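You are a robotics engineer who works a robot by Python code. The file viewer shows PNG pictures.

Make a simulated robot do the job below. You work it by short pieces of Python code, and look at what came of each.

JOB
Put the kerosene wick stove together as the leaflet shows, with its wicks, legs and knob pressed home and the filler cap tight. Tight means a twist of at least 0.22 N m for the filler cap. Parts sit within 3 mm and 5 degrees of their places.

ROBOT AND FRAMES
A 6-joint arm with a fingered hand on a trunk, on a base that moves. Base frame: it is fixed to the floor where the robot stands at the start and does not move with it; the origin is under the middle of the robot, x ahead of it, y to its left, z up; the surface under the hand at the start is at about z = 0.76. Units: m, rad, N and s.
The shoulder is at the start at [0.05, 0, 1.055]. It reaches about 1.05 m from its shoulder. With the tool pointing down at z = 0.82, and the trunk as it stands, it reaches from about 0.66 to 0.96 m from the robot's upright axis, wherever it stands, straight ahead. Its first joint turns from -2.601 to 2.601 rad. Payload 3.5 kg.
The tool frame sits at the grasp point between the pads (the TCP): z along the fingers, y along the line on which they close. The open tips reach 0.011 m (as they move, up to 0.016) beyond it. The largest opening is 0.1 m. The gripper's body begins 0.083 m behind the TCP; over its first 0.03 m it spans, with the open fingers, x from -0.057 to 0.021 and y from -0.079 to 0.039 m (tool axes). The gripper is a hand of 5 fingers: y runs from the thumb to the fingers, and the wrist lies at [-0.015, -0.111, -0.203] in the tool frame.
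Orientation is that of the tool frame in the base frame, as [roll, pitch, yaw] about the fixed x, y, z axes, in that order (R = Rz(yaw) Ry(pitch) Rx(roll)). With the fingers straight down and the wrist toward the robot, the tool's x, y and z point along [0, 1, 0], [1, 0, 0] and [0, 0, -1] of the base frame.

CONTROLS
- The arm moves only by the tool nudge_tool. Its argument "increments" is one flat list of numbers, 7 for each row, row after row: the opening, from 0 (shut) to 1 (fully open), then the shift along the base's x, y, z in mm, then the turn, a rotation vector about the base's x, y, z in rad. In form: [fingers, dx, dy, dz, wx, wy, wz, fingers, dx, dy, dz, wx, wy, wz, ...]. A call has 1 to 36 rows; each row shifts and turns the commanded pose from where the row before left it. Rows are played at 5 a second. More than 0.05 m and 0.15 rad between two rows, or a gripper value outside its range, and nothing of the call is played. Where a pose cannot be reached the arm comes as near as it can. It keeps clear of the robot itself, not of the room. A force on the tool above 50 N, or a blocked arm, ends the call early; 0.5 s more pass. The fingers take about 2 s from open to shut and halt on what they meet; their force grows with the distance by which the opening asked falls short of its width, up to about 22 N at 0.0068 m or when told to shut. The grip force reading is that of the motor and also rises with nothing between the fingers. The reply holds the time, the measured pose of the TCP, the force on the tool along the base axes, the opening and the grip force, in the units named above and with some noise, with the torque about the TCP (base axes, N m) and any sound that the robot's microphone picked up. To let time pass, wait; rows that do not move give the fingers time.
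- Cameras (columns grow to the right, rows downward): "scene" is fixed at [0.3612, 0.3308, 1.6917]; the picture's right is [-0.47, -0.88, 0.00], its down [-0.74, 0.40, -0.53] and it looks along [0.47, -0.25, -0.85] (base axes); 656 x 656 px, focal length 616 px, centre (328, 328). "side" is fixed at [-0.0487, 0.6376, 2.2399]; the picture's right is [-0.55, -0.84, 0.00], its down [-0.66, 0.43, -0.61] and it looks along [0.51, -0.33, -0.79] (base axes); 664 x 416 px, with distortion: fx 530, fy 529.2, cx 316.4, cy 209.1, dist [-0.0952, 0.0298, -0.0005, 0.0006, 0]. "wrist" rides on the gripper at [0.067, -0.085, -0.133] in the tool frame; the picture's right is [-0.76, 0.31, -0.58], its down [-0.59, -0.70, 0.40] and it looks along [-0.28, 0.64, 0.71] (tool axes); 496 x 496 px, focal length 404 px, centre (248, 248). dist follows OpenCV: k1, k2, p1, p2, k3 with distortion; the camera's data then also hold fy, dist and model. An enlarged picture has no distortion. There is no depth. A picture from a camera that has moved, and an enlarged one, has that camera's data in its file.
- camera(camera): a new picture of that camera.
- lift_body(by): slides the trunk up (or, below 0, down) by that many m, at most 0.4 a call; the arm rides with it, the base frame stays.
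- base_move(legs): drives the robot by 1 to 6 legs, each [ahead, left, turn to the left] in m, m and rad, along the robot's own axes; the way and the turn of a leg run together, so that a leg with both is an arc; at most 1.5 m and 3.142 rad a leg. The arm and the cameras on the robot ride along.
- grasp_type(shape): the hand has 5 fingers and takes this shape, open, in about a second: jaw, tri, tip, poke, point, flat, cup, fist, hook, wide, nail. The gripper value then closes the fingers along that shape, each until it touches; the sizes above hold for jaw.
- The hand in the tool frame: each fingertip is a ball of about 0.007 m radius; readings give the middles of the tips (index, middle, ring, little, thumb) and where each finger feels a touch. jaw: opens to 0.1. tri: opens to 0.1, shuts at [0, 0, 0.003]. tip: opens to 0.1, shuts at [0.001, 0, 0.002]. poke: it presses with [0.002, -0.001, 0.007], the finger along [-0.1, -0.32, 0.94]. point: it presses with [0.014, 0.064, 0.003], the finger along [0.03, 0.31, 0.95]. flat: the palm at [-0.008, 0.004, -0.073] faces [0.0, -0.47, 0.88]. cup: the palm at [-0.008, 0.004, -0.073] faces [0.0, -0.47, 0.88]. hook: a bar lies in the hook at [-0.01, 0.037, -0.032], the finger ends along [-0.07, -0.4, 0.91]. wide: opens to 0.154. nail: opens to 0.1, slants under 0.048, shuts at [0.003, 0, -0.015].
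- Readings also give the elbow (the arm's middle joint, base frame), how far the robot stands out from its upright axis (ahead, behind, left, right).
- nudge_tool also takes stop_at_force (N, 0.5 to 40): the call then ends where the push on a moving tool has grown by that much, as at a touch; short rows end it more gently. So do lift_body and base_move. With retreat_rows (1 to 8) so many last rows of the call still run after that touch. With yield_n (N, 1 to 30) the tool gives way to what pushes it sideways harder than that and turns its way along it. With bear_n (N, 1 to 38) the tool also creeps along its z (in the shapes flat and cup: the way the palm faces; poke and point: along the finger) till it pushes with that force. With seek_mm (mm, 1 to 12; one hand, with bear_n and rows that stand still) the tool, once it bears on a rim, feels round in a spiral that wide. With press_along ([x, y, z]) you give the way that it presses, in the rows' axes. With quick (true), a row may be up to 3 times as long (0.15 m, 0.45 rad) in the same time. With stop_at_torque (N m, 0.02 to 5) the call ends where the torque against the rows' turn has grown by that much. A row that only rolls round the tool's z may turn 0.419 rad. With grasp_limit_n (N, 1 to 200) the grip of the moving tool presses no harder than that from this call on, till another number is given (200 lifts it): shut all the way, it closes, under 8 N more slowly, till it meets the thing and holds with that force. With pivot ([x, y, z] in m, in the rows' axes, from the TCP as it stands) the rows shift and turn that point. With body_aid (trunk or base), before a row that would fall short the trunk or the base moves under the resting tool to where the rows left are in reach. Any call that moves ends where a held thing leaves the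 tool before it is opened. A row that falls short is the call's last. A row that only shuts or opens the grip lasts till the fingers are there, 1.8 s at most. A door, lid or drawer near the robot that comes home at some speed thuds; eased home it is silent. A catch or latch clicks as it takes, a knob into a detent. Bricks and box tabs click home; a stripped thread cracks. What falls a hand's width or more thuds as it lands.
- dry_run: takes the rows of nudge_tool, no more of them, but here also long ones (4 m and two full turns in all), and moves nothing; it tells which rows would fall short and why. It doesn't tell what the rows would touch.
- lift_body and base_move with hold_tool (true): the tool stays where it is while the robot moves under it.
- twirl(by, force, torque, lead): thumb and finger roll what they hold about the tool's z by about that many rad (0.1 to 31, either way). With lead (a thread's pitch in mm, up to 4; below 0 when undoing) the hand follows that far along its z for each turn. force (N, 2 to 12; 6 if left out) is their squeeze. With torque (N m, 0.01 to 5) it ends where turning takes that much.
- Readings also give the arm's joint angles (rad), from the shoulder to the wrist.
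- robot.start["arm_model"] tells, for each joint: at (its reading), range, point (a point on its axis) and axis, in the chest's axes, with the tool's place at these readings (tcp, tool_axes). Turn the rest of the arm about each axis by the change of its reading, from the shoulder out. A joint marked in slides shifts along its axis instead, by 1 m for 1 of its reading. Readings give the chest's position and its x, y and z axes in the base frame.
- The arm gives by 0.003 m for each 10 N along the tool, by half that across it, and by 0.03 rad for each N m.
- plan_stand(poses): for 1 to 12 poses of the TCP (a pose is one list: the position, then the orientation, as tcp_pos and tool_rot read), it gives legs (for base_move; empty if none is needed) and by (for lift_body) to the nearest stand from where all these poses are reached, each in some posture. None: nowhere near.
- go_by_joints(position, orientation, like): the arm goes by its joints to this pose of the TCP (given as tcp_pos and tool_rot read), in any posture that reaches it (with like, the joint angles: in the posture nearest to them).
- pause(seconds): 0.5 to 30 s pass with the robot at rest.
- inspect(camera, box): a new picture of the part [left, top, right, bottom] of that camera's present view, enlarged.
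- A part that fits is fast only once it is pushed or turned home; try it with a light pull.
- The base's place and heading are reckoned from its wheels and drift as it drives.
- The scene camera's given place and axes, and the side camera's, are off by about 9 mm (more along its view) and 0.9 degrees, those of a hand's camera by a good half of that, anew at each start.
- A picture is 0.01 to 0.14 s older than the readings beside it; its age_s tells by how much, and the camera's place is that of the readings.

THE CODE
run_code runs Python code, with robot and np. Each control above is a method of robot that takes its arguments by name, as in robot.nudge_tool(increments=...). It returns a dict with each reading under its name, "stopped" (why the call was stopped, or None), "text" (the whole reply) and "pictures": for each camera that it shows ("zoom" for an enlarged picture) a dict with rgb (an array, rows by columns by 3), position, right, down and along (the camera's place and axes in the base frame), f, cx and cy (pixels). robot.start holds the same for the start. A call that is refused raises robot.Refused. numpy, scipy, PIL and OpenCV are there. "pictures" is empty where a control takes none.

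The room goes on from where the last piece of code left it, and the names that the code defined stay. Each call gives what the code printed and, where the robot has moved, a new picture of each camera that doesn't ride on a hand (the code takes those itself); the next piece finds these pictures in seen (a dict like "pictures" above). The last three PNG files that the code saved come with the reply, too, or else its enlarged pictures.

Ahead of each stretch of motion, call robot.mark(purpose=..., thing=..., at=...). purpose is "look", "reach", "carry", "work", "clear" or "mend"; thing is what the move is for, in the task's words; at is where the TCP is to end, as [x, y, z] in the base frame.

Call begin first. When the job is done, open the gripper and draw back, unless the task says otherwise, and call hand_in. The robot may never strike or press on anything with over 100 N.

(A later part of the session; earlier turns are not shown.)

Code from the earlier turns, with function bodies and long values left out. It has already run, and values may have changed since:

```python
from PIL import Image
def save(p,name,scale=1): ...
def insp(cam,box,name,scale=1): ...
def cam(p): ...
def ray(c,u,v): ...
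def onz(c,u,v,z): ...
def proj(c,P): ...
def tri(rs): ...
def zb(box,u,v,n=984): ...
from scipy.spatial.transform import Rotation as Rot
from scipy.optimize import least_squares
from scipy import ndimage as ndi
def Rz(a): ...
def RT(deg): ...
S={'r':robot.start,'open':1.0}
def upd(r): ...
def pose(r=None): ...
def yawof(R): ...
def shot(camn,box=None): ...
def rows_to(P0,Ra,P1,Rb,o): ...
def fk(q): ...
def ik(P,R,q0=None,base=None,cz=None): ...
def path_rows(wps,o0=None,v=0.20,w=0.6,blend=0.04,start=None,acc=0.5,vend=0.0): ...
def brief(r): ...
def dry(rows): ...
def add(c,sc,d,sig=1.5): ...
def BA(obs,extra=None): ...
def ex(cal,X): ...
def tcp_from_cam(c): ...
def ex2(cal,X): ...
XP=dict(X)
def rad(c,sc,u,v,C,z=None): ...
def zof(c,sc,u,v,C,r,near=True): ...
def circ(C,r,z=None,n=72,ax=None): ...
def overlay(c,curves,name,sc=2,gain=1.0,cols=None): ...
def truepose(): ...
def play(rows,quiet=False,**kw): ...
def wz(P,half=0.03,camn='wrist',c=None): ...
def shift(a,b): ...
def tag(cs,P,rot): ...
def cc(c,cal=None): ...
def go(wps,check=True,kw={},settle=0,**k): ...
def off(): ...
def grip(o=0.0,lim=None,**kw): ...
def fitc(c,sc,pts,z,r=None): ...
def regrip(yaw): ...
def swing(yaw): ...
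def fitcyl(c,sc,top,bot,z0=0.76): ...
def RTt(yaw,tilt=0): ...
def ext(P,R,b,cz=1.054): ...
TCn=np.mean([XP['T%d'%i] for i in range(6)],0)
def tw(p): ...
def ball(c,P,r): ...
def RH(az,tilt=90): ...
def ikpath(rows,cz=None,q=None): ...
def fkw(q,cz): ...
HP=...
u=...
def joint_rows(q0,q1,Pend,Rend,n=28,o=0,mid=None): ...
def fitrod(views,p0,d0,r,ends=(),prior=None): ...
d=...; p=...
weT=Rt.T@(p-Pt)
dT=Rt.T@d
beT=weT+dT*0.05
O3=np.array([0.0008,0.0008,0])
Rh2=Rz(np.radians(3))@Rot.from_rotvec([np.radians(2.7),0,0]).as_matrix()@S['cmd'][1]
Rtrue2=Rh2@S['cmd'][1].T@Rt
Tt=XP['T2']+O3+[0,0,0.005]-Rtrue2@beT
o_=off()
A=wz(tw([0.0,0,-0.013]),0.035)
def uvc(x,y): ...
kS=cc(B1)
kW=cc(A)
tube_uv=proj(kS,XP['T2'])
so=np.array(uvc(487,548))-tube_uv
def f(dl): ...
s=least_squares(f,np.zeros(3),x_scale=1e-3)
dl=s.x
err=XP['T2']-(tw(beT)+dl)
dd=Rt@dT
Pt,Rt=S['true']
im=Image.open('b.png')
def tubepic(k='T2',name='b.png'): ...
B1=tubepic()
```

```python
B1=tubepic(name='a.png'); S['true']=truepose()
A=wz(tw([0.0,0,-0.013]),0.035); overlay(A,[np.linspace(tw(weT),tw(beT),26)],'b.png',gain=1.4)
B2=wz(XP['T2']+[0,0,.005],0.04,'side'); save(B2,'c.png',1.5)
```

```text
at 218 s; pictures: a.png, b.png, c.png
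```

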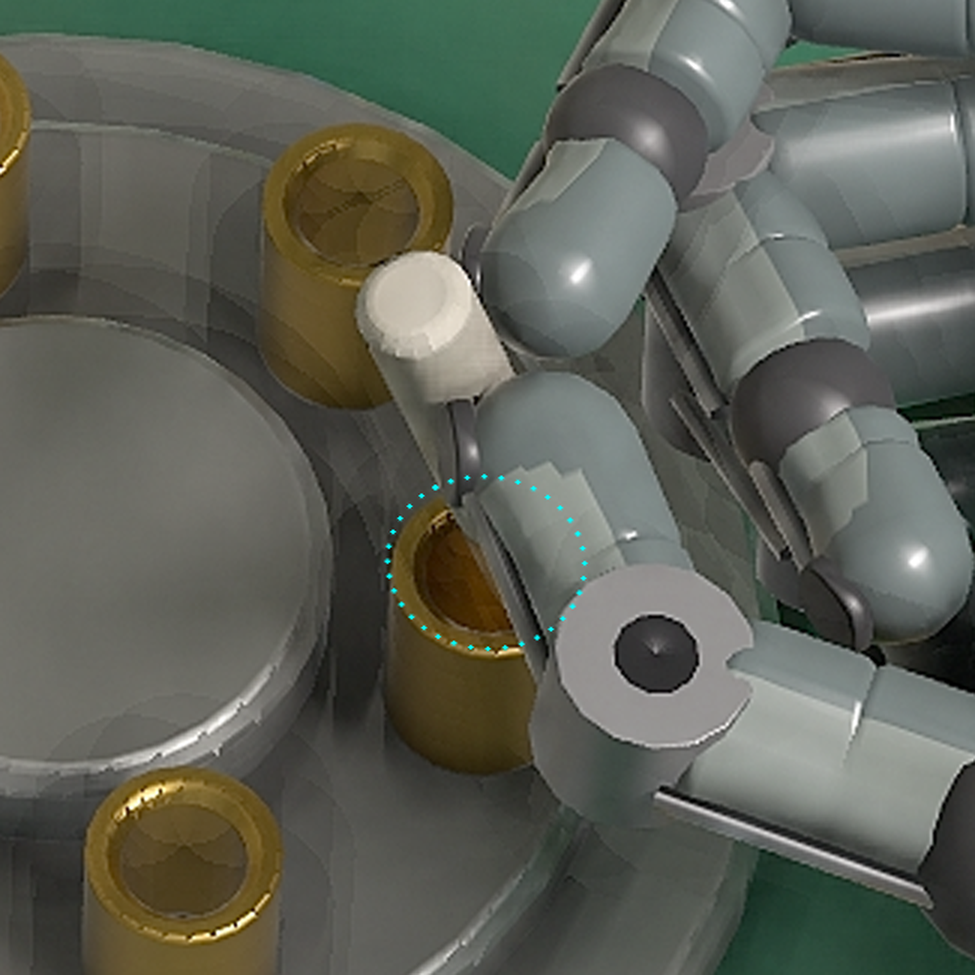

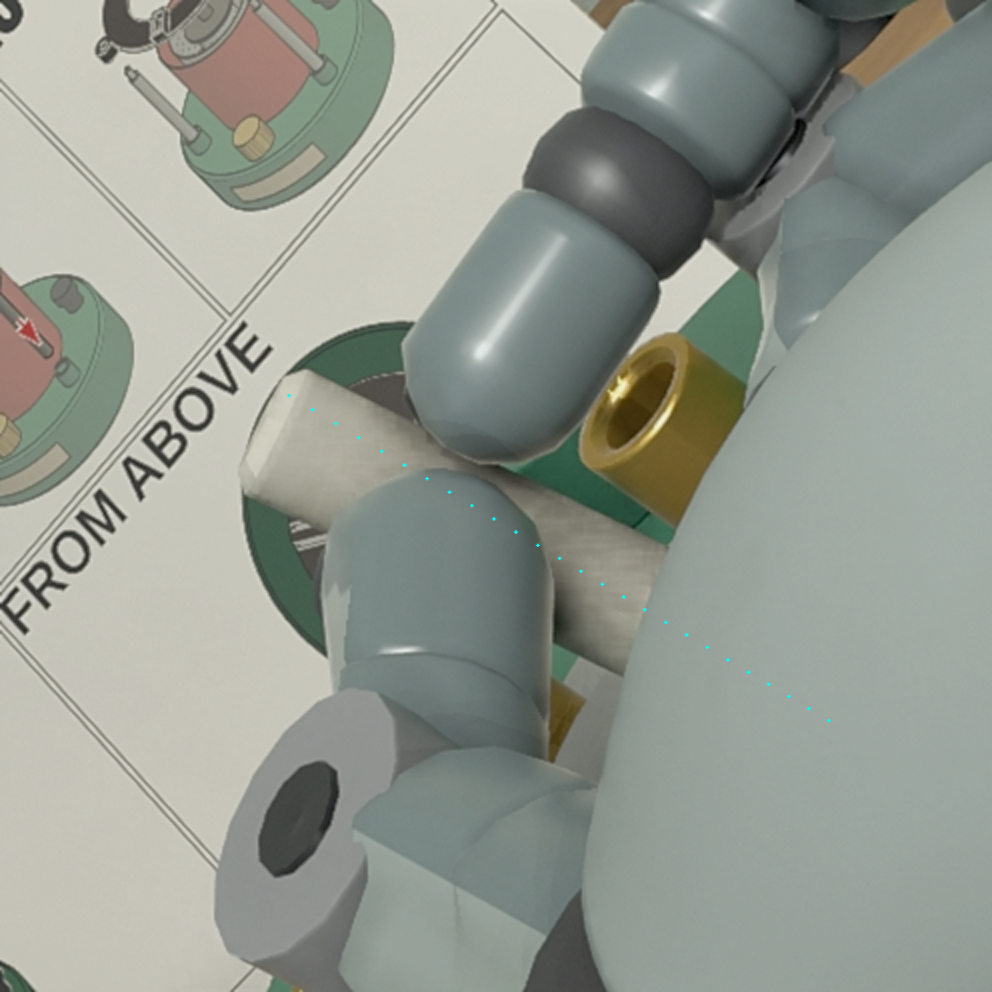

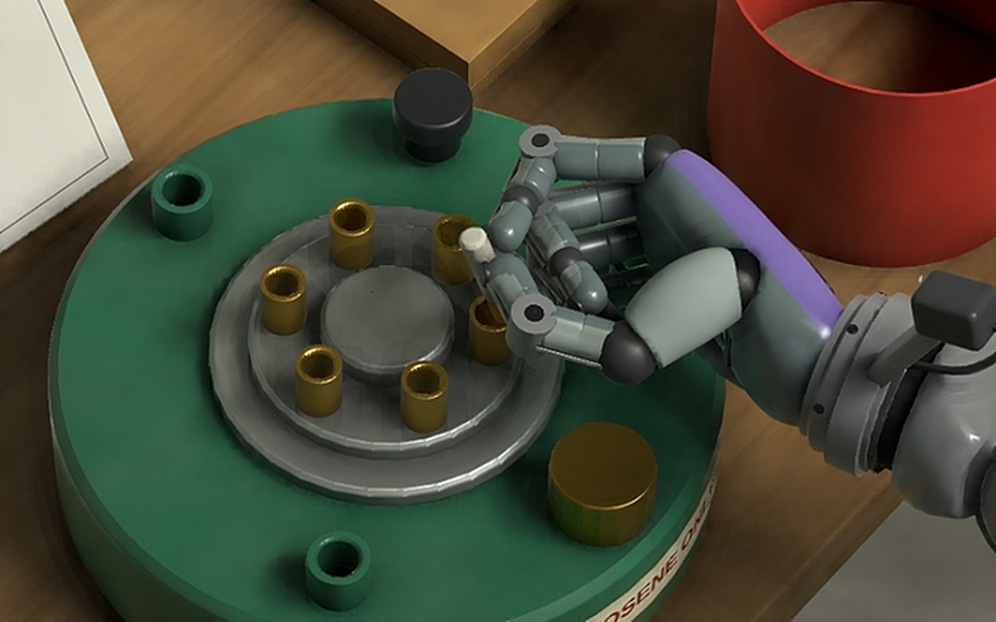

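```python
Pt,Rt=S['true']
sc_pts=[uvc(*p_) for p_ in [(360,330),(400,415),(440,488),(470,280),(512,370)]]
p,d,o3,e,sd=fitrod([(A,2,[(308,371),(413,418),(520,474),(600,512),(668,547),(252,497),(325,530),(556,643),(622,676)]),(B1,1,sc_pts)],tw(weT)+[0.001,0.003,0],[-0.1,-0.2,-1],0.005,[(A,2,272,430),(B1,1,*uvc(418,297))])
print('we',Rt.T@(p-Pt),'d tool',Rt.T@d,'d',d,o3,e,sd)
print('bottom (scene frame)',p+d*0.05-o3,'tube',XP['T2'],'diff',(p+d*0.05-o3-XP['T2'])*1000)
print('little touch',tw([-0.0543,0.0224,-0.0763]),XP['sB'])
print(S['r']['fingertips'])
```

```text
we [ 0.0141 -0.0002 -0.0038] d tool [-0.9613  0.0104 -0.2753] d [-0.1204 -0.2401 -0.9632] [ 0.0001  0.001  -0.0002] 0.616662936883279 [0.0007 0.0004 0.0004 0.0052 0.0145 0.0007 0.0006 0.0009]
bottom (scene frame) [0.7383 0.0495 0.8586] tube [0.7424 0.0529 0.8578] diff [-4.0954 -3.419   0.7694]
little touch [ 0.7333 -0.0118  0.8372] [ 0.7453 -0.0163  0.8377]
[[0.0059, 0.0057, -0.0171], [-0.0087, -0.0153, -0.0442], [-0.0225, -0.0187, -0.0503], [-0.0317, -0.0172, -0.0587], [0.0018, -0.0097, -0.0143]]
at 218 s; pictures: none, as the robot has not moved
```

```python
robot.mark(purpose='mend',thing='first wick',at=[0.746,0.063,0.88])
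bot=p+d*0.05; pv=bot-Pt
a_=np.radians(-10)
rows=[[0,1.5,1.2,0.8,0,0,a_*0.35],[0,1.6,1.2,0,0,0,a_*0.4],[0,0.8,0.6,-1.3,0,0,a_*0.25],[0,-0.1,-0.2,-2.2,0,0,0],[0,-0.3,-0.4,-2.0,0,0,0],[0]*7]
print(dry(rows))
r=play(rows,pivot=[float(x) for x in pv])
B1=tubepic(name='a.png')
A=wz(tw([0.0,0,-0.013]),0.035); overlay(A,[np.linspace(tw(weT),tw(beT),26)],'b.png',gain=1.4)
```

```text
every row is in reach
t 219.9 P [0.753  0.0697 0.8881] yaw -34.9 tilt [ 74.75 -51.15] F [-0.6, 1.0, -0.9] T [-0.01, -0.01, -0.04] gap 0.0007 g 5.3 stop None
   | touch: [[0.0007, 0.0046, -0.0102], -, -, -, [-0.0001, -0.0045, -0.0082]]
   | joints allow a turn about the tool's z of: [0.349, -4.014]
   true [0.7521 0.0673 0.888 ] err mm [0. 0. 0.] rot [ 74.68 -51.12] yaw -34.91
at 220 s; pictures: scene, side, a.png, b.png
```

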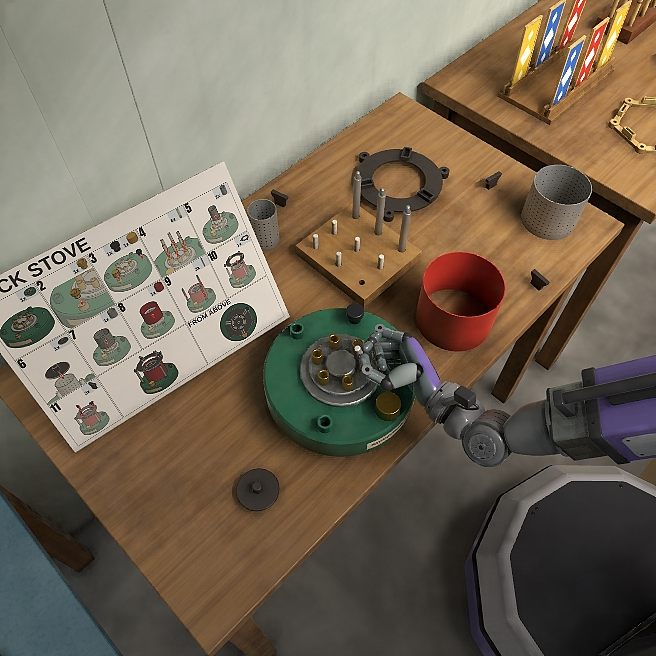

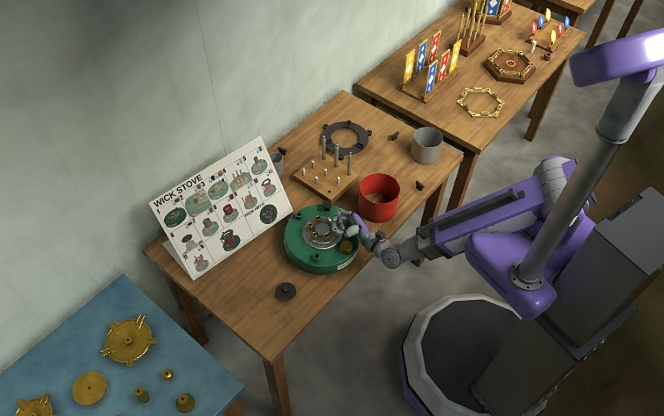

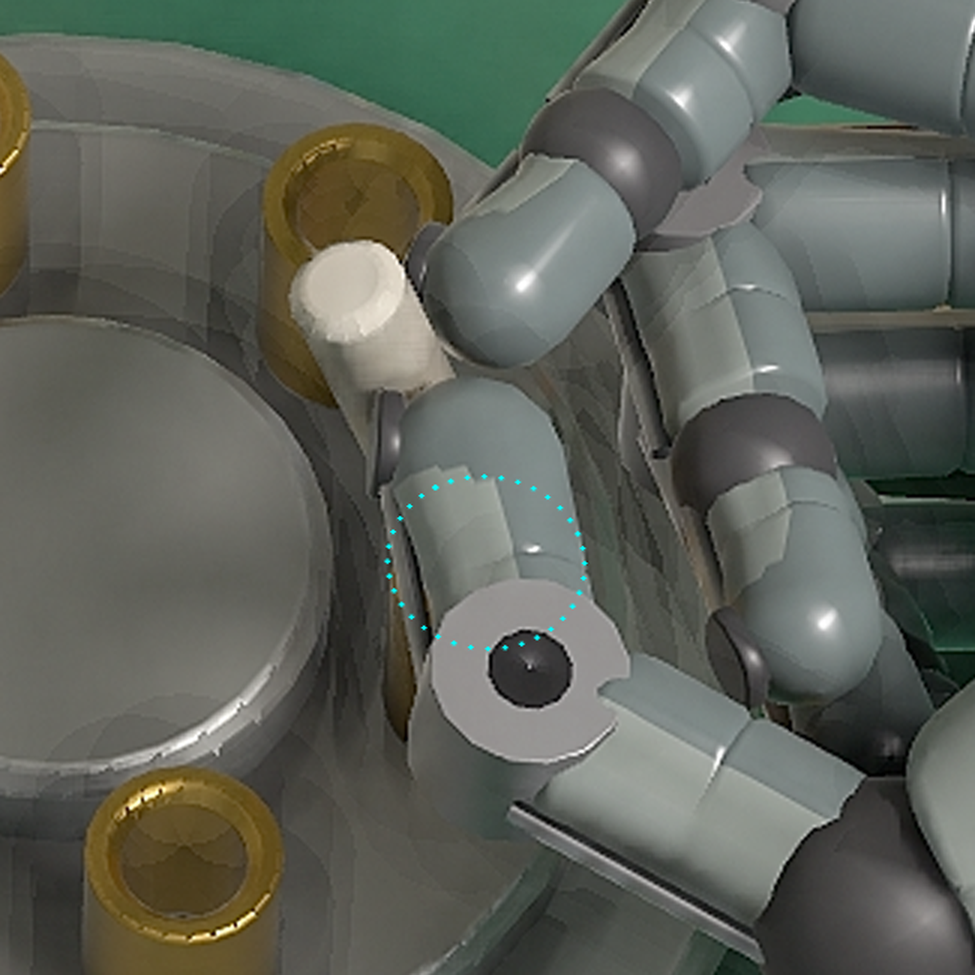

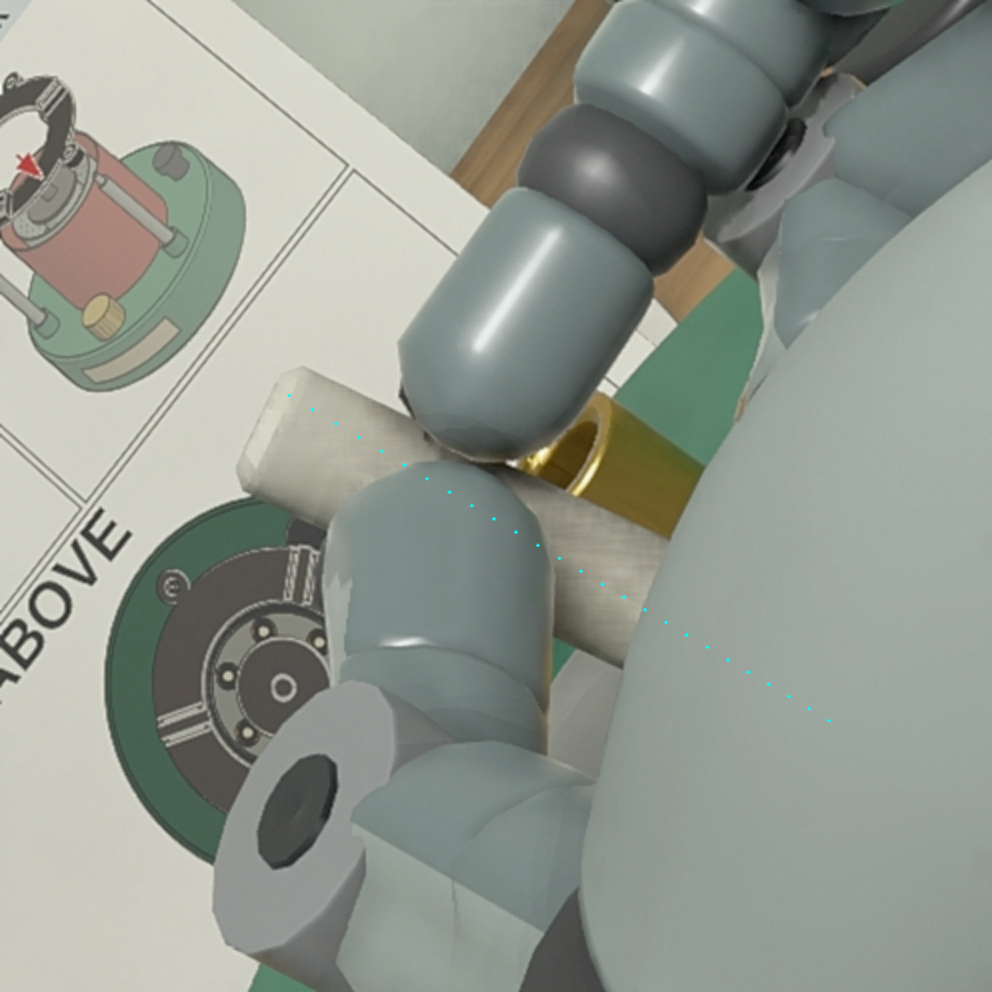

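```python
Pt,Rt=S['true']
sc_pts=[uvc(*p_) for p_ in [(293,320),(330,385),(368,452),(403,268),(452,372)]]
p,d,o3,e,sd=fitrod([(A,2,[(304,367),(400,409),(530,474),(600,507),(670,540),(249,492),(325,526),(556,636),(624,667)]),(B1,1,sc_pts)],tw([0.0141,0,-0.0038]),Rt@[-0.9613,0.0104,-0.2753],0.005,[(A,2,268,426),(B1,1,*uvc(350,287))])
print('we',Rt.T@(p-Pt),'d tool',Rt.T@d,'d',d,o3,e,sd)
print('diff',(p+d*0.05-o3-XP['T2'])*1000,'pinch',(p+d*0.013-o3-XP['T2'])*1000)
print(tw([-0.0543,0.0224,-0.0763]),tw([-0.058,-0.03,-0.1]))
```

```text
we [ 0.014   0.0007 -0.0025] d tool [-0.9504  0.0027 -0.3111] d [-0.1853 -0.2399 -0.953 ] [0.0008 0.0005 0.0003] 0.6710663090396789 [0.0008 0.0003 0.0004 0.0046 0.0224 0.0007 0.0005 0.0009]
diff [-1.1987 -0.8642 -3.7927] pinch [ 5.6585  8.0108 31.4666]
[ 0.7262 -0.0071  0.8327] [0.6696 0.0035 0.8297]
at 220 s; pictures: none, as the robot has not moved
```

```python
r=play([[0,-1.2,-1.7,0,0,0,0],[0,-1.2,-1.7,-0.5,0,0,0],[0,-1.1,-1.6,-1,0,0,0],[0,-0.8,-1.1,-1.3,0,0,0],[0,-0.4,-0.5,-1.4,0,0,0],[0]*7])
B1=tubepic(name='a.png')
A=wz(tw([0.0,0,-0.013]),0.035); overlay(A,[np.linspace(XP['T2']+O3,XP['T2']+O3+[0,0,.04],21)],'b.png',gain=1.4)
```

```text
t 221.5 P [0.7488 0.0614 0.8841] yaw -34.9 tilt [ 74.78 -51.11] F [-0.4, 0.4, 0.7] T [0.01, 0.0, 0.01] gap 0.0001 g 5.5 stop None
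   | touch: [[0.0011, 0.004, -0.0102], -, -, -, [-0.0005, -0.0053, -0.0076]]
   | joints allow a turn about the tool's z of: [0.349, -3.84]
   true [0.7458 0.0621 0.8838] err mm [-1.5  1.4 -0.1] rot [ 74.81 -51.14] yaw -34.84
at 222 s; pictures: scene, side, a.png, b.png
```

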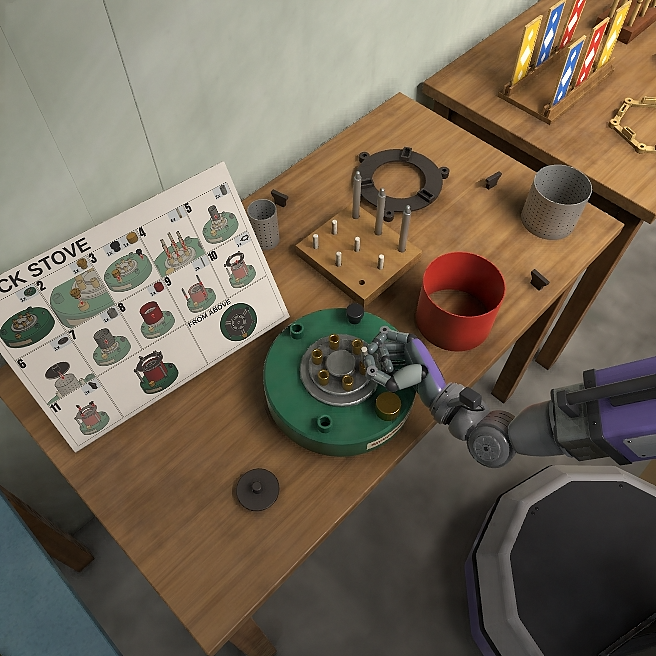

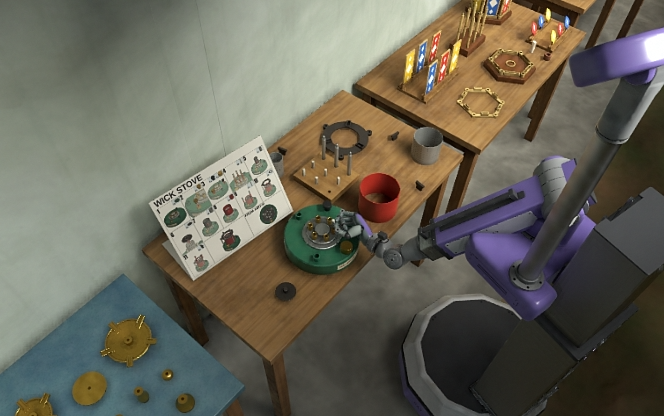

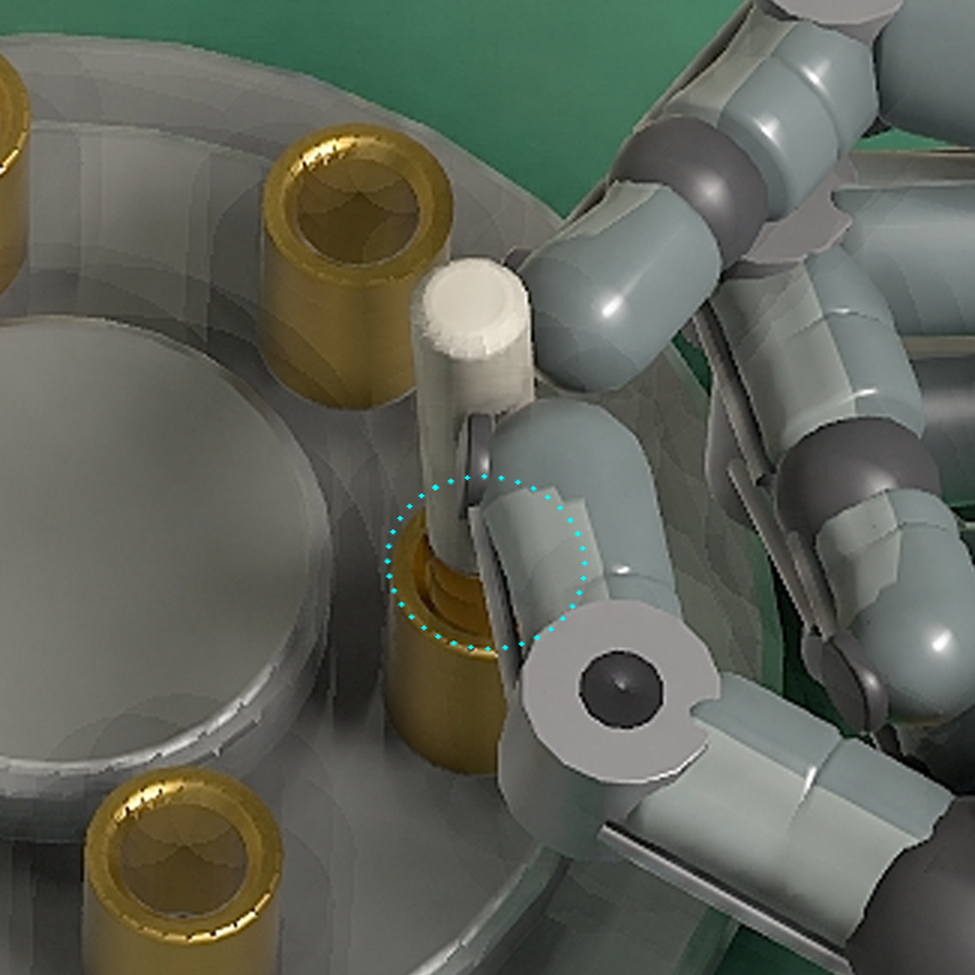

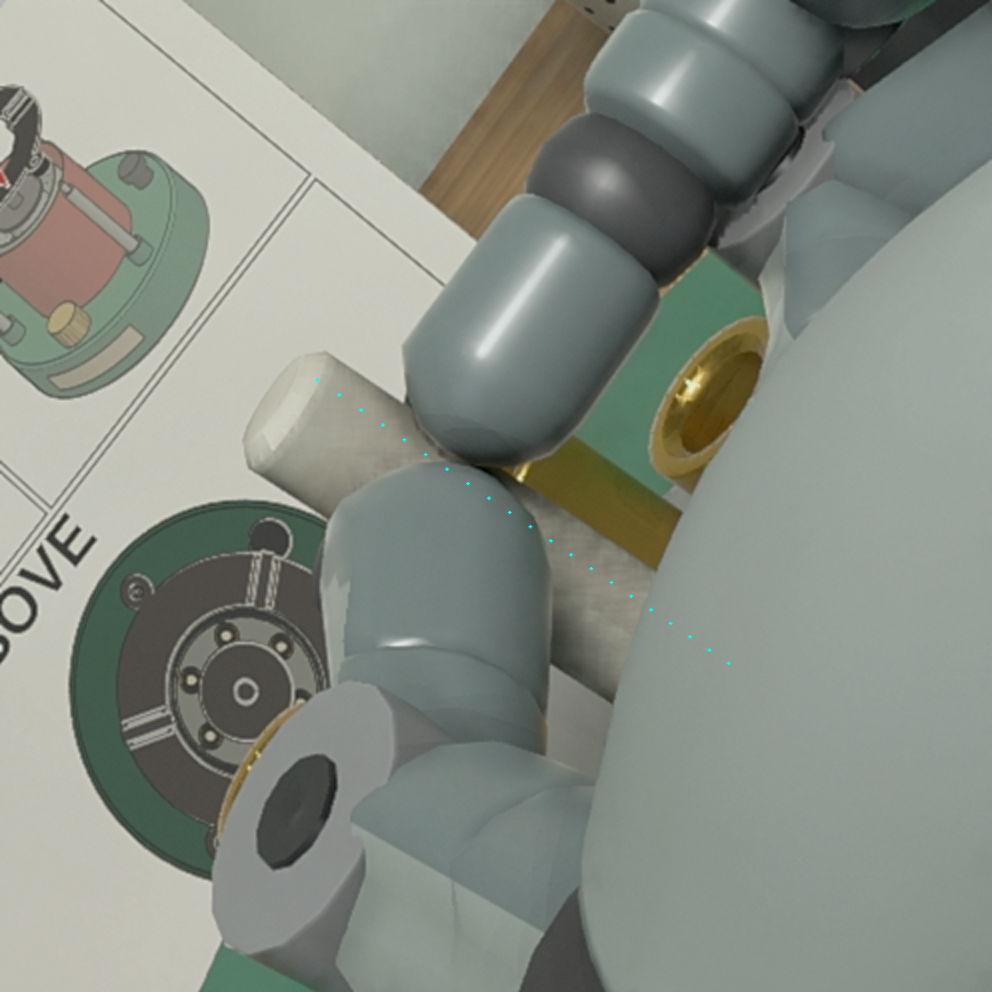

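```python
P0=S['true'][0]
robot.mark(purpose='clear',thing='first wick',at=[float(P0[0]),float(P0[1]),0.95])
r=play([[0.2,0,0,0,0,0,0]]); S['cmd']=S['true']
B1=tubepic(name='a.png')
A=wz(tw([0.0,0,-0.013]),0.035); overlay(A,[np.linspace(XP['T2']+O3,XP['T2']+O3+[0,0,.04],21)],'b.png',gain=1.4)
P0,Rq=S['cmd']
for dz in (0.03,0.05,0.06,0.07): print(dz,ik(P0+[0,0,dz],Rq))
```

```text
t 223.1 P [0.7492 0.061  0.8844] yaw -35.0 tilt [ 74.69 -51.27] F [-0.7, -0.5, 0.1] T [0.02, 0.04, 0.03] gap 0.0198 g 0.1 stop None
   | mean force: [-0.08, 0.24, -0.02]
   | joints allow a turn about the tool's z of: [0.349, -3.84]
   true [0.7462 0.0617 0.8839] err mm [-1.2  1.   0.1] rot [ 74.8  -51.12] yaw -34.83
0.03 [-0.9388  0.8891  0.      0.0086  0.855   0.8875  0.9649]
0.05 [-0.9388  0.9217  0.     -0.0038  0.8757  0.8663  0.9326]
0.06 [-0.9388  0.9387  0.     -0.0098  0.8869  0.8555  0.9153]
0.07 [-0.9388  0.9561  0.     -0.0156  0.8988  0.8446  0.8973]
at 223 s; pictures: scene, side, a.png, b.png
```

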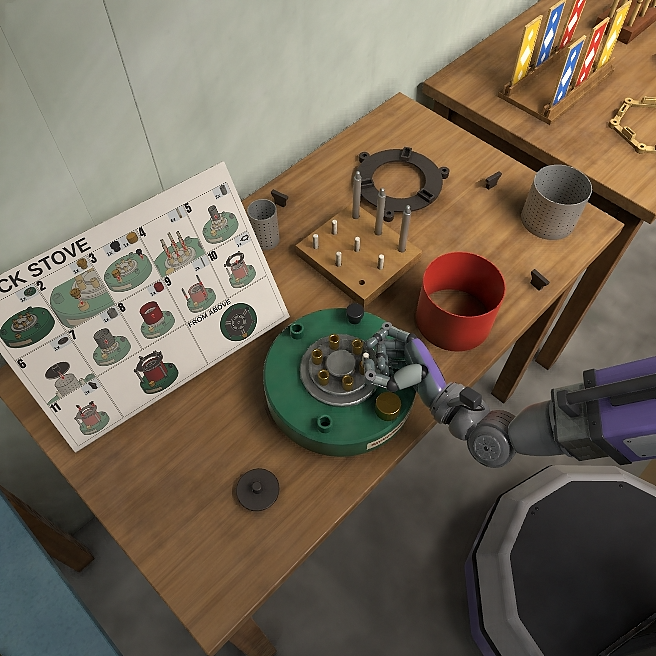

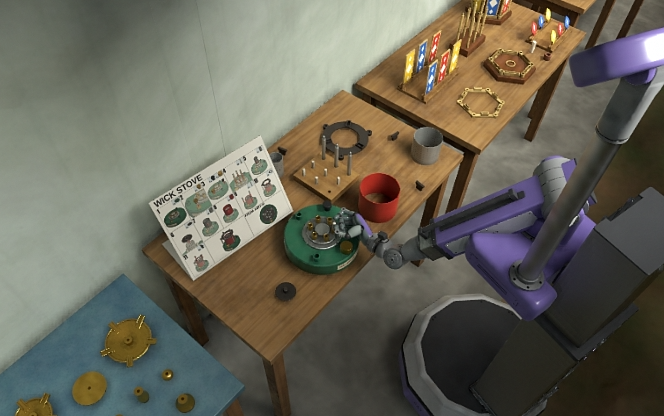

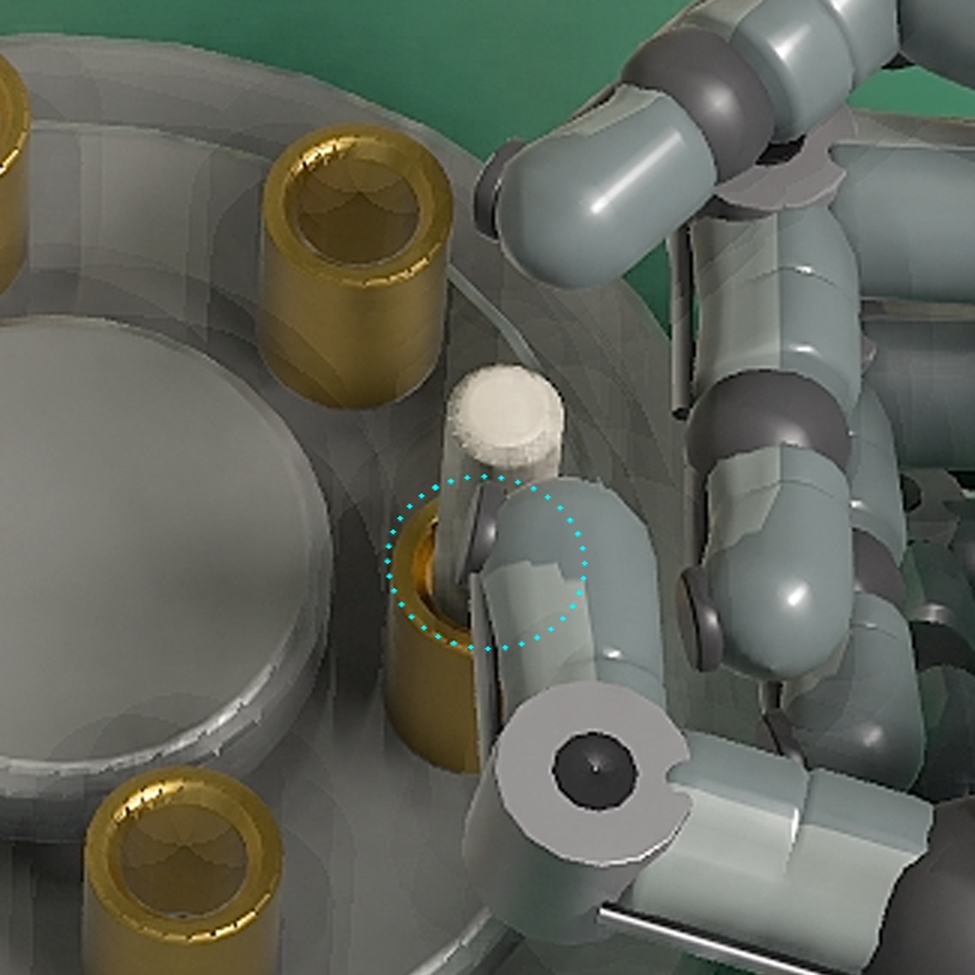

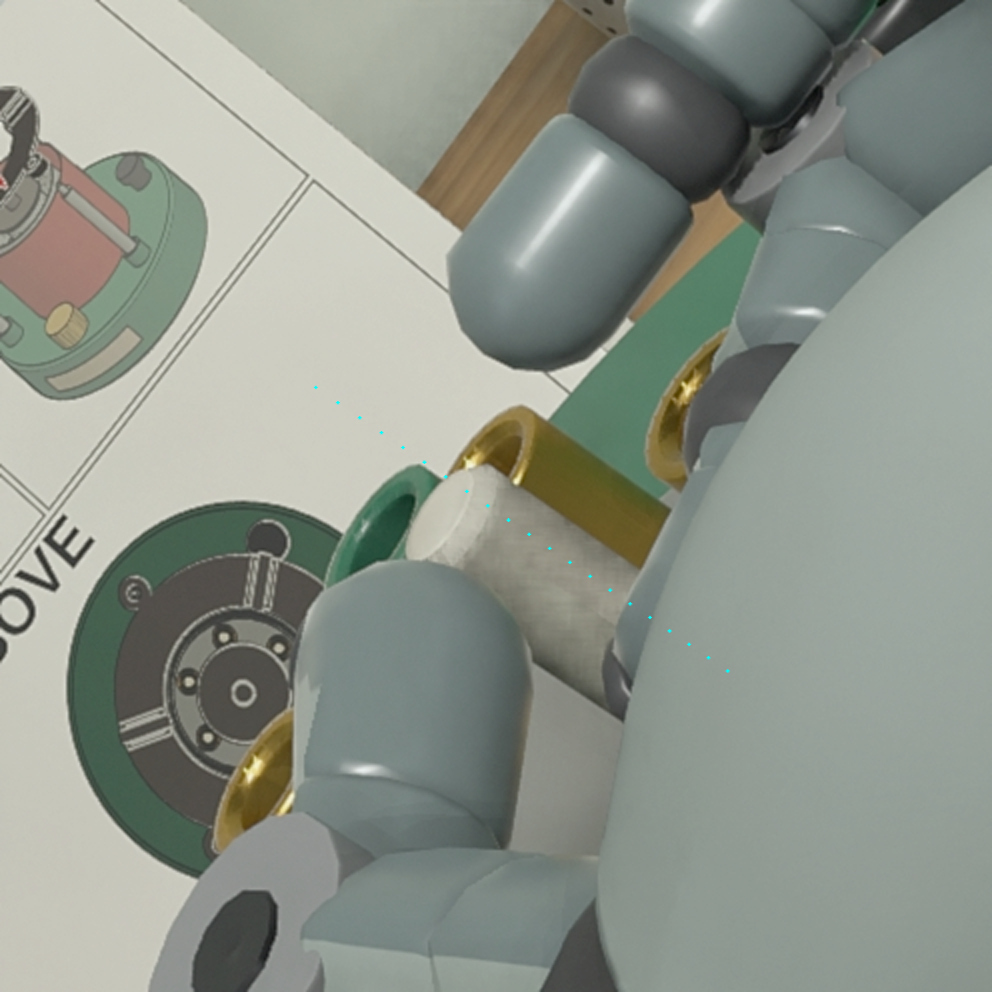

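```python
robot.mark(purpose='reach',thing='first wick',at=[0.742,0.051,0.882])
cz=S['r']['chest position'][2]
rows1=path_rows([(P0+[0.002,0.003,0.04],None,0.25)],start=S['cmd'],v=0.1)
Pm=P0+[0.002,0.003,0.04]; qa=ik(Pm,Rq); 
Re=RT(45); Pe=XP['T2']+[0,0,0.085]
qb=ik(Pe,Re,q0=[-0.8,1.4,0,0.05,0,-1,0]); print(qa,qb)
sv=S['cmd']; S['cmd']=(Pm,Rq)
rows2=joint_rows(qa,qb,Pe,Re,n=24,o=0.5,mid=[0,0.16,0,0.0,0,0,0]); S['cmd']=sv
rows=rows1+rows2
P,R=S['cmd']; HP2=np.r_[HP,[[-0.04,-0.016,-0.05],[-0.03,-0.016,-0.04],[0,0.03,0.01],[0,-0.03,0.01]]]
for i,x in enumerate(rows):
    P=P+np.array(x[1:4])/1000;R=Rot.from_rotvec(x[4:7]).as_matrix()@R; H=P+HP2@R.T
    if i%3==0: print(i,P,'lowest',H[:,2].min().round(3),'max x',H[:,0].max().round(3))
t=dry(rows); print(len(rows),t,np.linalg.norm(np.array(rows)[:,4:],axis=1).max(),np.linalg.norm(np.array(rows)[:,1:4],axis=1).max())
```

```text
[-0.9392  0.9098  0.      0.0052  0.8684  0.8742  0.9443] [-0.7118  1.4434  0.     -0.001   0.0596 -0.8002 -0.0976]
0 [0.7465 0.0621 0.8896] lowest 0.829 max x 0.777
3 [0.7482 0.0647 0.9239] lowest 0.864 max x 0.779
6 [0.7574 0.1032 0.958 ] lowest 0.901 max x 0.788
9 [0.7633 0.1446 0.9987] lowest 0.95 max x 0.799
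12 [0.7635 0.1744 1.0301] lowest 0.999 max x 0.804
15 [0.7605 0.1834 1.0398] lowest 1.018 max x 0.801
18 [0.7573 0.1687 1.0257] lowest 1.007 max x 0.802
21 [0.7538 0.1342 0.9968] lowest 0.979 max x 0.806
24 [0.7486 0.0908 0.9659] lowest 0.952 max x 0.806
27 [0.7424 0.0529 0.9428] lowest 0.933 max x 0.805
28 would fall short: row 17, 19, 21, 22, 23, 24, 25, 26, 27 (row 17: joint 3 at its end (1 is at the shoulder); short by 0.005 m and 0.105 rad; the last pose is in reach with the trunk moved by -0.15 m; with body_aid the robot looks for a place from which the rows are in reach) 0.111332183619646 19.86050150847886
at 223 s; pictures: scene, side
```

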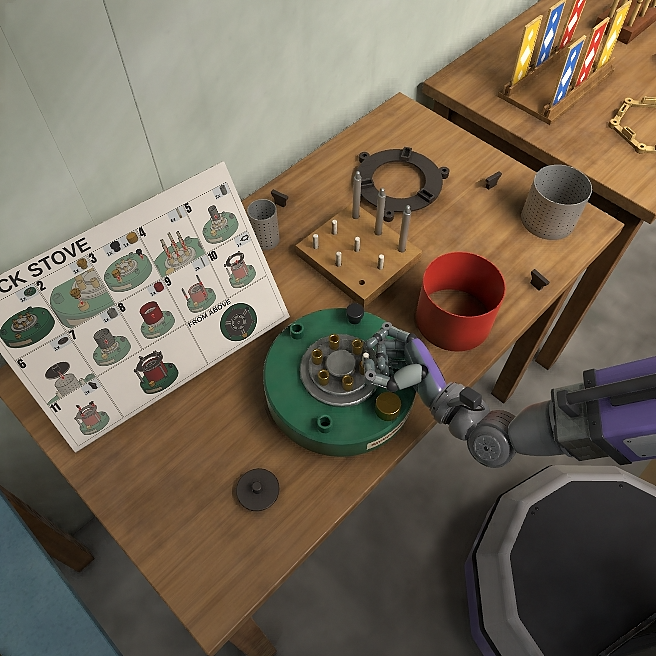

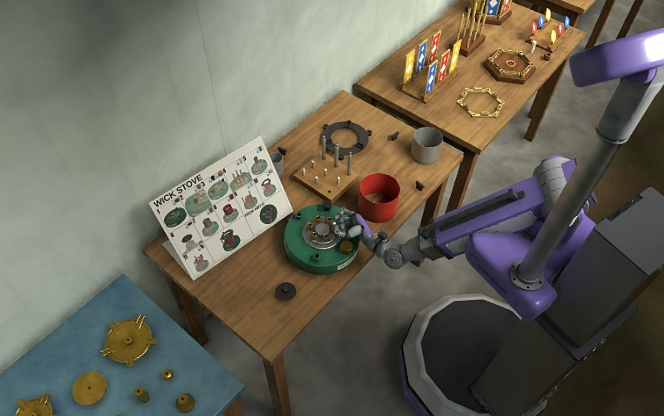

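```python
Re=RT(5); Pe=XP['T2']+[0,0,0.07]
qb=ik(Pe,Re,q0=[-0.8,1.4,0,0.05,0,-1,0]); print(qb)
sv=S['cmd']; S['cmd']=(Pm,Rq)
rows2=joint_rows(qa,qb,Pe,Re,n=20,o=0.5,mid=[0,0.07,0,0.012,0,0,0]); S['cmd']=sv
rows=rows1+rows2
P,R=S['cmd']; lo=[]
for i,x in enumerate(rows):
    P=P+np.array(x[1:4])/1000;R=Rot.from_rotvec(x[4:7]).as_matrix()@R; H=P+HP2@R.T
    lo.append((np.linalg.norm(H-(XP['T2']+[0,0,0.029]),axis=1).min().round(3),H[:,2].min().round(3)))
print(np.array(lo).T)
t=dry(rows); print(len(rows),t,np.linalg.norm(np.array(rows)[:,4:],axis=1).max()); assert t.startswith('every')
r=play(rows); print(r['joint angles'])
r=upd(robot.grasp_type(shape='tri')); S['open']=1.0; S['true']=truepose()
wt=XP['T2']+O3+[0,0,0.029]
A=wz(wt,0.03); overlay(A,[circ(XP['T2']+O3,.0085),circ(wt,.005)],'a.png',gain=1.2)
```

```text
[-0.8667  1.4179  0.      0.0178 -0.5293 -0.9965  0.979 ]
[[0.01  0.019 0.006 0.004 0.022 0.01  0.014 0.024 0.026 0.041 0.057 0.071 0.082 0.089 0.094 0.091 0.082 0.073 0.067 0.052 0.041 0.042 0.042 0.041]
 [0.829 0.844 0.858 0.864 0.871 0.879 0.888 0.897 0.905 0.913 0.92  0.925 0.929 0.927 0.924 0.921 0.919 0.918 0.914 0.912 0.912 0.913 0.915 0.918]]
24 every row is in reach 0.12012254723642025
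t 228.6 P [0.7425 0.0518 0.9286] yaw 4.8 tilt [ 0.03 -0.32] F [-0.5, 0.2, -0.2] T [0.0, 0.0, -0.02] gap 0.0496 g 0.1 stop None
   | joints allow a turn about the tool's z of: [1.745, -0.175]
   | heard: snap
   true [0.7425 0.0514 0.9286] err mm [ 0.1 -1.6  0.7] rot [ 0.07 -0.27] yaw 4.92
[-0.867, 1.417, 0.0, 0.014, -0.534, -0.991, 0.983]
at 229 s; pictures: scene, side, a.png
```

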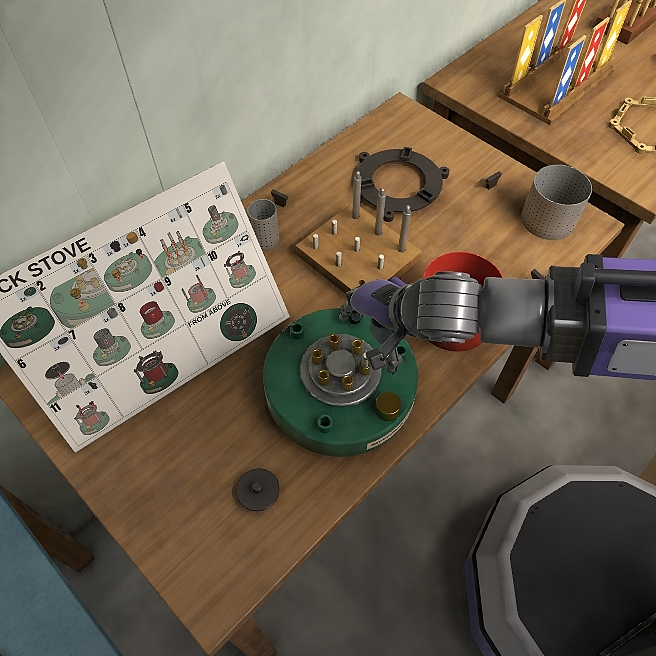

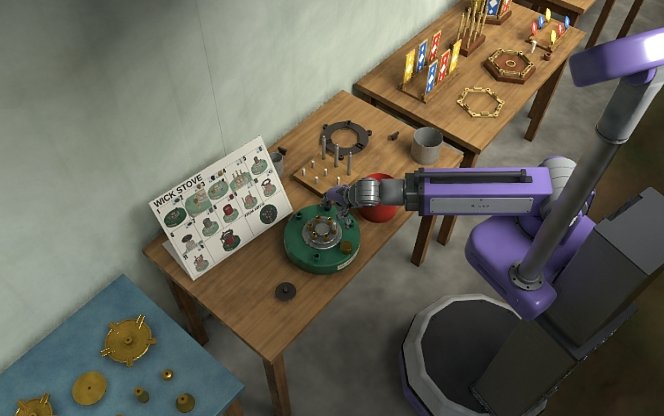

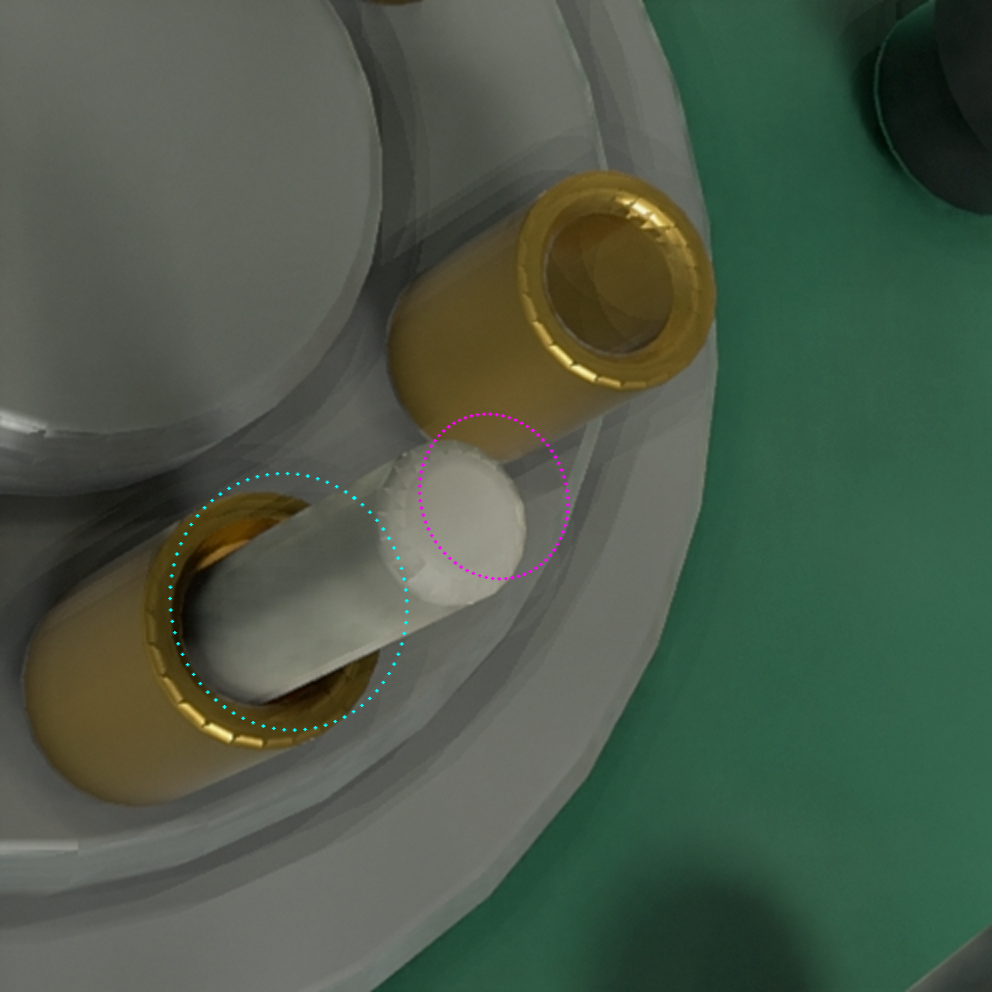

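```python
def gold(rgb):
    f=ndi.gaussian_filter(rgb.astype(float),(0.8,0.8,0)); R_,G_,B_=f[...,0],f[...,1],f[...,2]
    return np.minimum((R_-B_)/(R_+G_+B_+20),(R_-G_)/(R_+G_+B_+20)*4+0.08)
def silh(k,C,r,z0,z1,n=40):
    """3D silhouette sample points of a vertical cylinder"""
    a0=np.arctan2(*(k['position'][:2]-C[:2])[::-1]); t=np.linspace(-1.45,1.45,n//2)
    near=np.c_[C[0]+r*np.cos(a0+t),C[1]+r*np.sin(a0+t),0*t+z0]; far=np.c_[C[0]-r*np.cos(a0+t),C[1]-r*np.sin(a0+t),0*t+z1]
    nn=np.c_[np.cos(a0+t),np.sin(a0+t),0*t]
    D=np.linalg.norm(k['position'][:2]-C[:2]); b=np.arccos(r/D); zs=np.linspace(z0+.002,z1-.002,n//5); P=[near,far];N=[nn,-nn]
    for s_ in (1,-1):
        e=np.array([np.cos(a0+s_*b),np.sin(a0+s_*b),0]); P.append(np.c_[np.tile(C[:2]+r*e[:2],(len(zs),1)),zs]); N.append(np.tile(e,(len(zs),1)))
    P=np.vstack(P);N=np.vstack(N)
    Tn=np.cross(N,[0,0,1.]); Tn[len(near)+len(far):]=[0,0,1]
    uv=proj(k,P);tt=proj(k,P+Tn*1e-4)-uv;nv=np.c_[-tt[:,1],tt[:,0]];nv/=np.linalg.norm(nv,axis=1)[:,None]
    nv*=np.sign(np.sum(nv*(uv-proj(k,np.r_[C[:2],(z0+z1)/2])),axis=1))[:,None]
    return P,nv
def regtubes(c,keys=('T0','T1','T2','T3','T4','T5'),d0=np.zeros(3),zb=0.8345,plot=None,prior=0.003):
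    k=cc(c);g=gold(c['rgb']);d=np.array(d0,float);H,W=g.shape
    for rng in (0.004,0.002,0.001):
        Ps=[];Ns=[];Us=[]
        for kk in keys:
            P,nv=silh(k,XP[kk]+d,0.00855,zb+d[2],XP[kk][2]-0.0004+d[2]);uv=proj(k,P)
            m=rng*k['f']/((XP[kk]-k['position'])@k['along']);s=np.arange(-m,m,0.25)
            X=uv[:,None,:]+nv[:,None,:]*s[None,:,None]-0.5
            v=ndi.map_coordinates(g,[X[...,1],X[...,0]],order=1,cval=np.nan)
            w_=6;gr=v[:,:-2*w_]-v[:,2*w_:]
            for i in range(len(P)):
                if np.isnan(gr[i]).any() or gr.shape[1]<3: continue
                j=np.argmax(gr[i])
                if gr[i,j]>0.09 and v[i,min(j+2*w_+4,len(s)-1)]<0.10: Ps.append(P[i]-d);Ns.append(nv[i]);Us.append(uv[i]+nv[i]*s[j+w_])
        Ps,Ns,Us=map(np.array,(Ps,Ns,Us))
        f=lambda x: np.r_[np.sum((proj(k,Ps+x)-Us)*Ns,1),(x-d0)/prior]
        so=least_squares(f,d,x_scale=1e-3,loss='soft_l1',f_scale=0.7);d=so.x
    sd=np.sqrt(np.diag(np.linalg.inv(so.jac.T@so.jac)))
    if plot: overlay(c,[silh(k,XP[kk]+d,0.00855,zb+d[2],XP[kk][2]+d[2])[0] for kk in keys],plot,gain=1.2)
    return d,sd,len(Ps),np.median(np.abs(so.fun))
c2=onz(cc(A),263/2,620/2,0.8578); print(c2-XP['T2'],'base z',zof(A,2,60,775,c2,.00855),zof(A,2,24,690,c2,.00855))
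o,dr=ray(cc(A),465/2,518/2); tt=((c2-o)[:2]@dr[:2])/(dr[:2]@dr[:2]); print('top',o+dr*tt,c2)
Wt=wz(TCn+[0,0,-0.008],0.062)
for zb in (0.834,0.836,0.838): print(zb,regtubes(Wt,zb=zb,plot='a.png'))
```

```text
[-0.0015  0.0017 -0.    ] base z 0.8369402618775595 0.8372376668616961
top [0.741  0.0546 0.8867] [0.741  0.0546 0.8578]
0.834 (array([-0.0005,  0.0014,  0.0003]), array([0.0001, 0.    , 0.0002]), 274, np.float64(1.7168003247759271))
0.836 (array([-0.0012,  0.0015,  0.0009]), array([0.0001, 0.    , 0.0002]), 276, np.float64(0.8668485814012961))
0.838 (array([-0.0018,  0.0017,  0.0009]), array([0.0001, 0.    , 0.0002]), 271, np.float64(1.1750376475445388))
at 229 s; pictures: a.png
```

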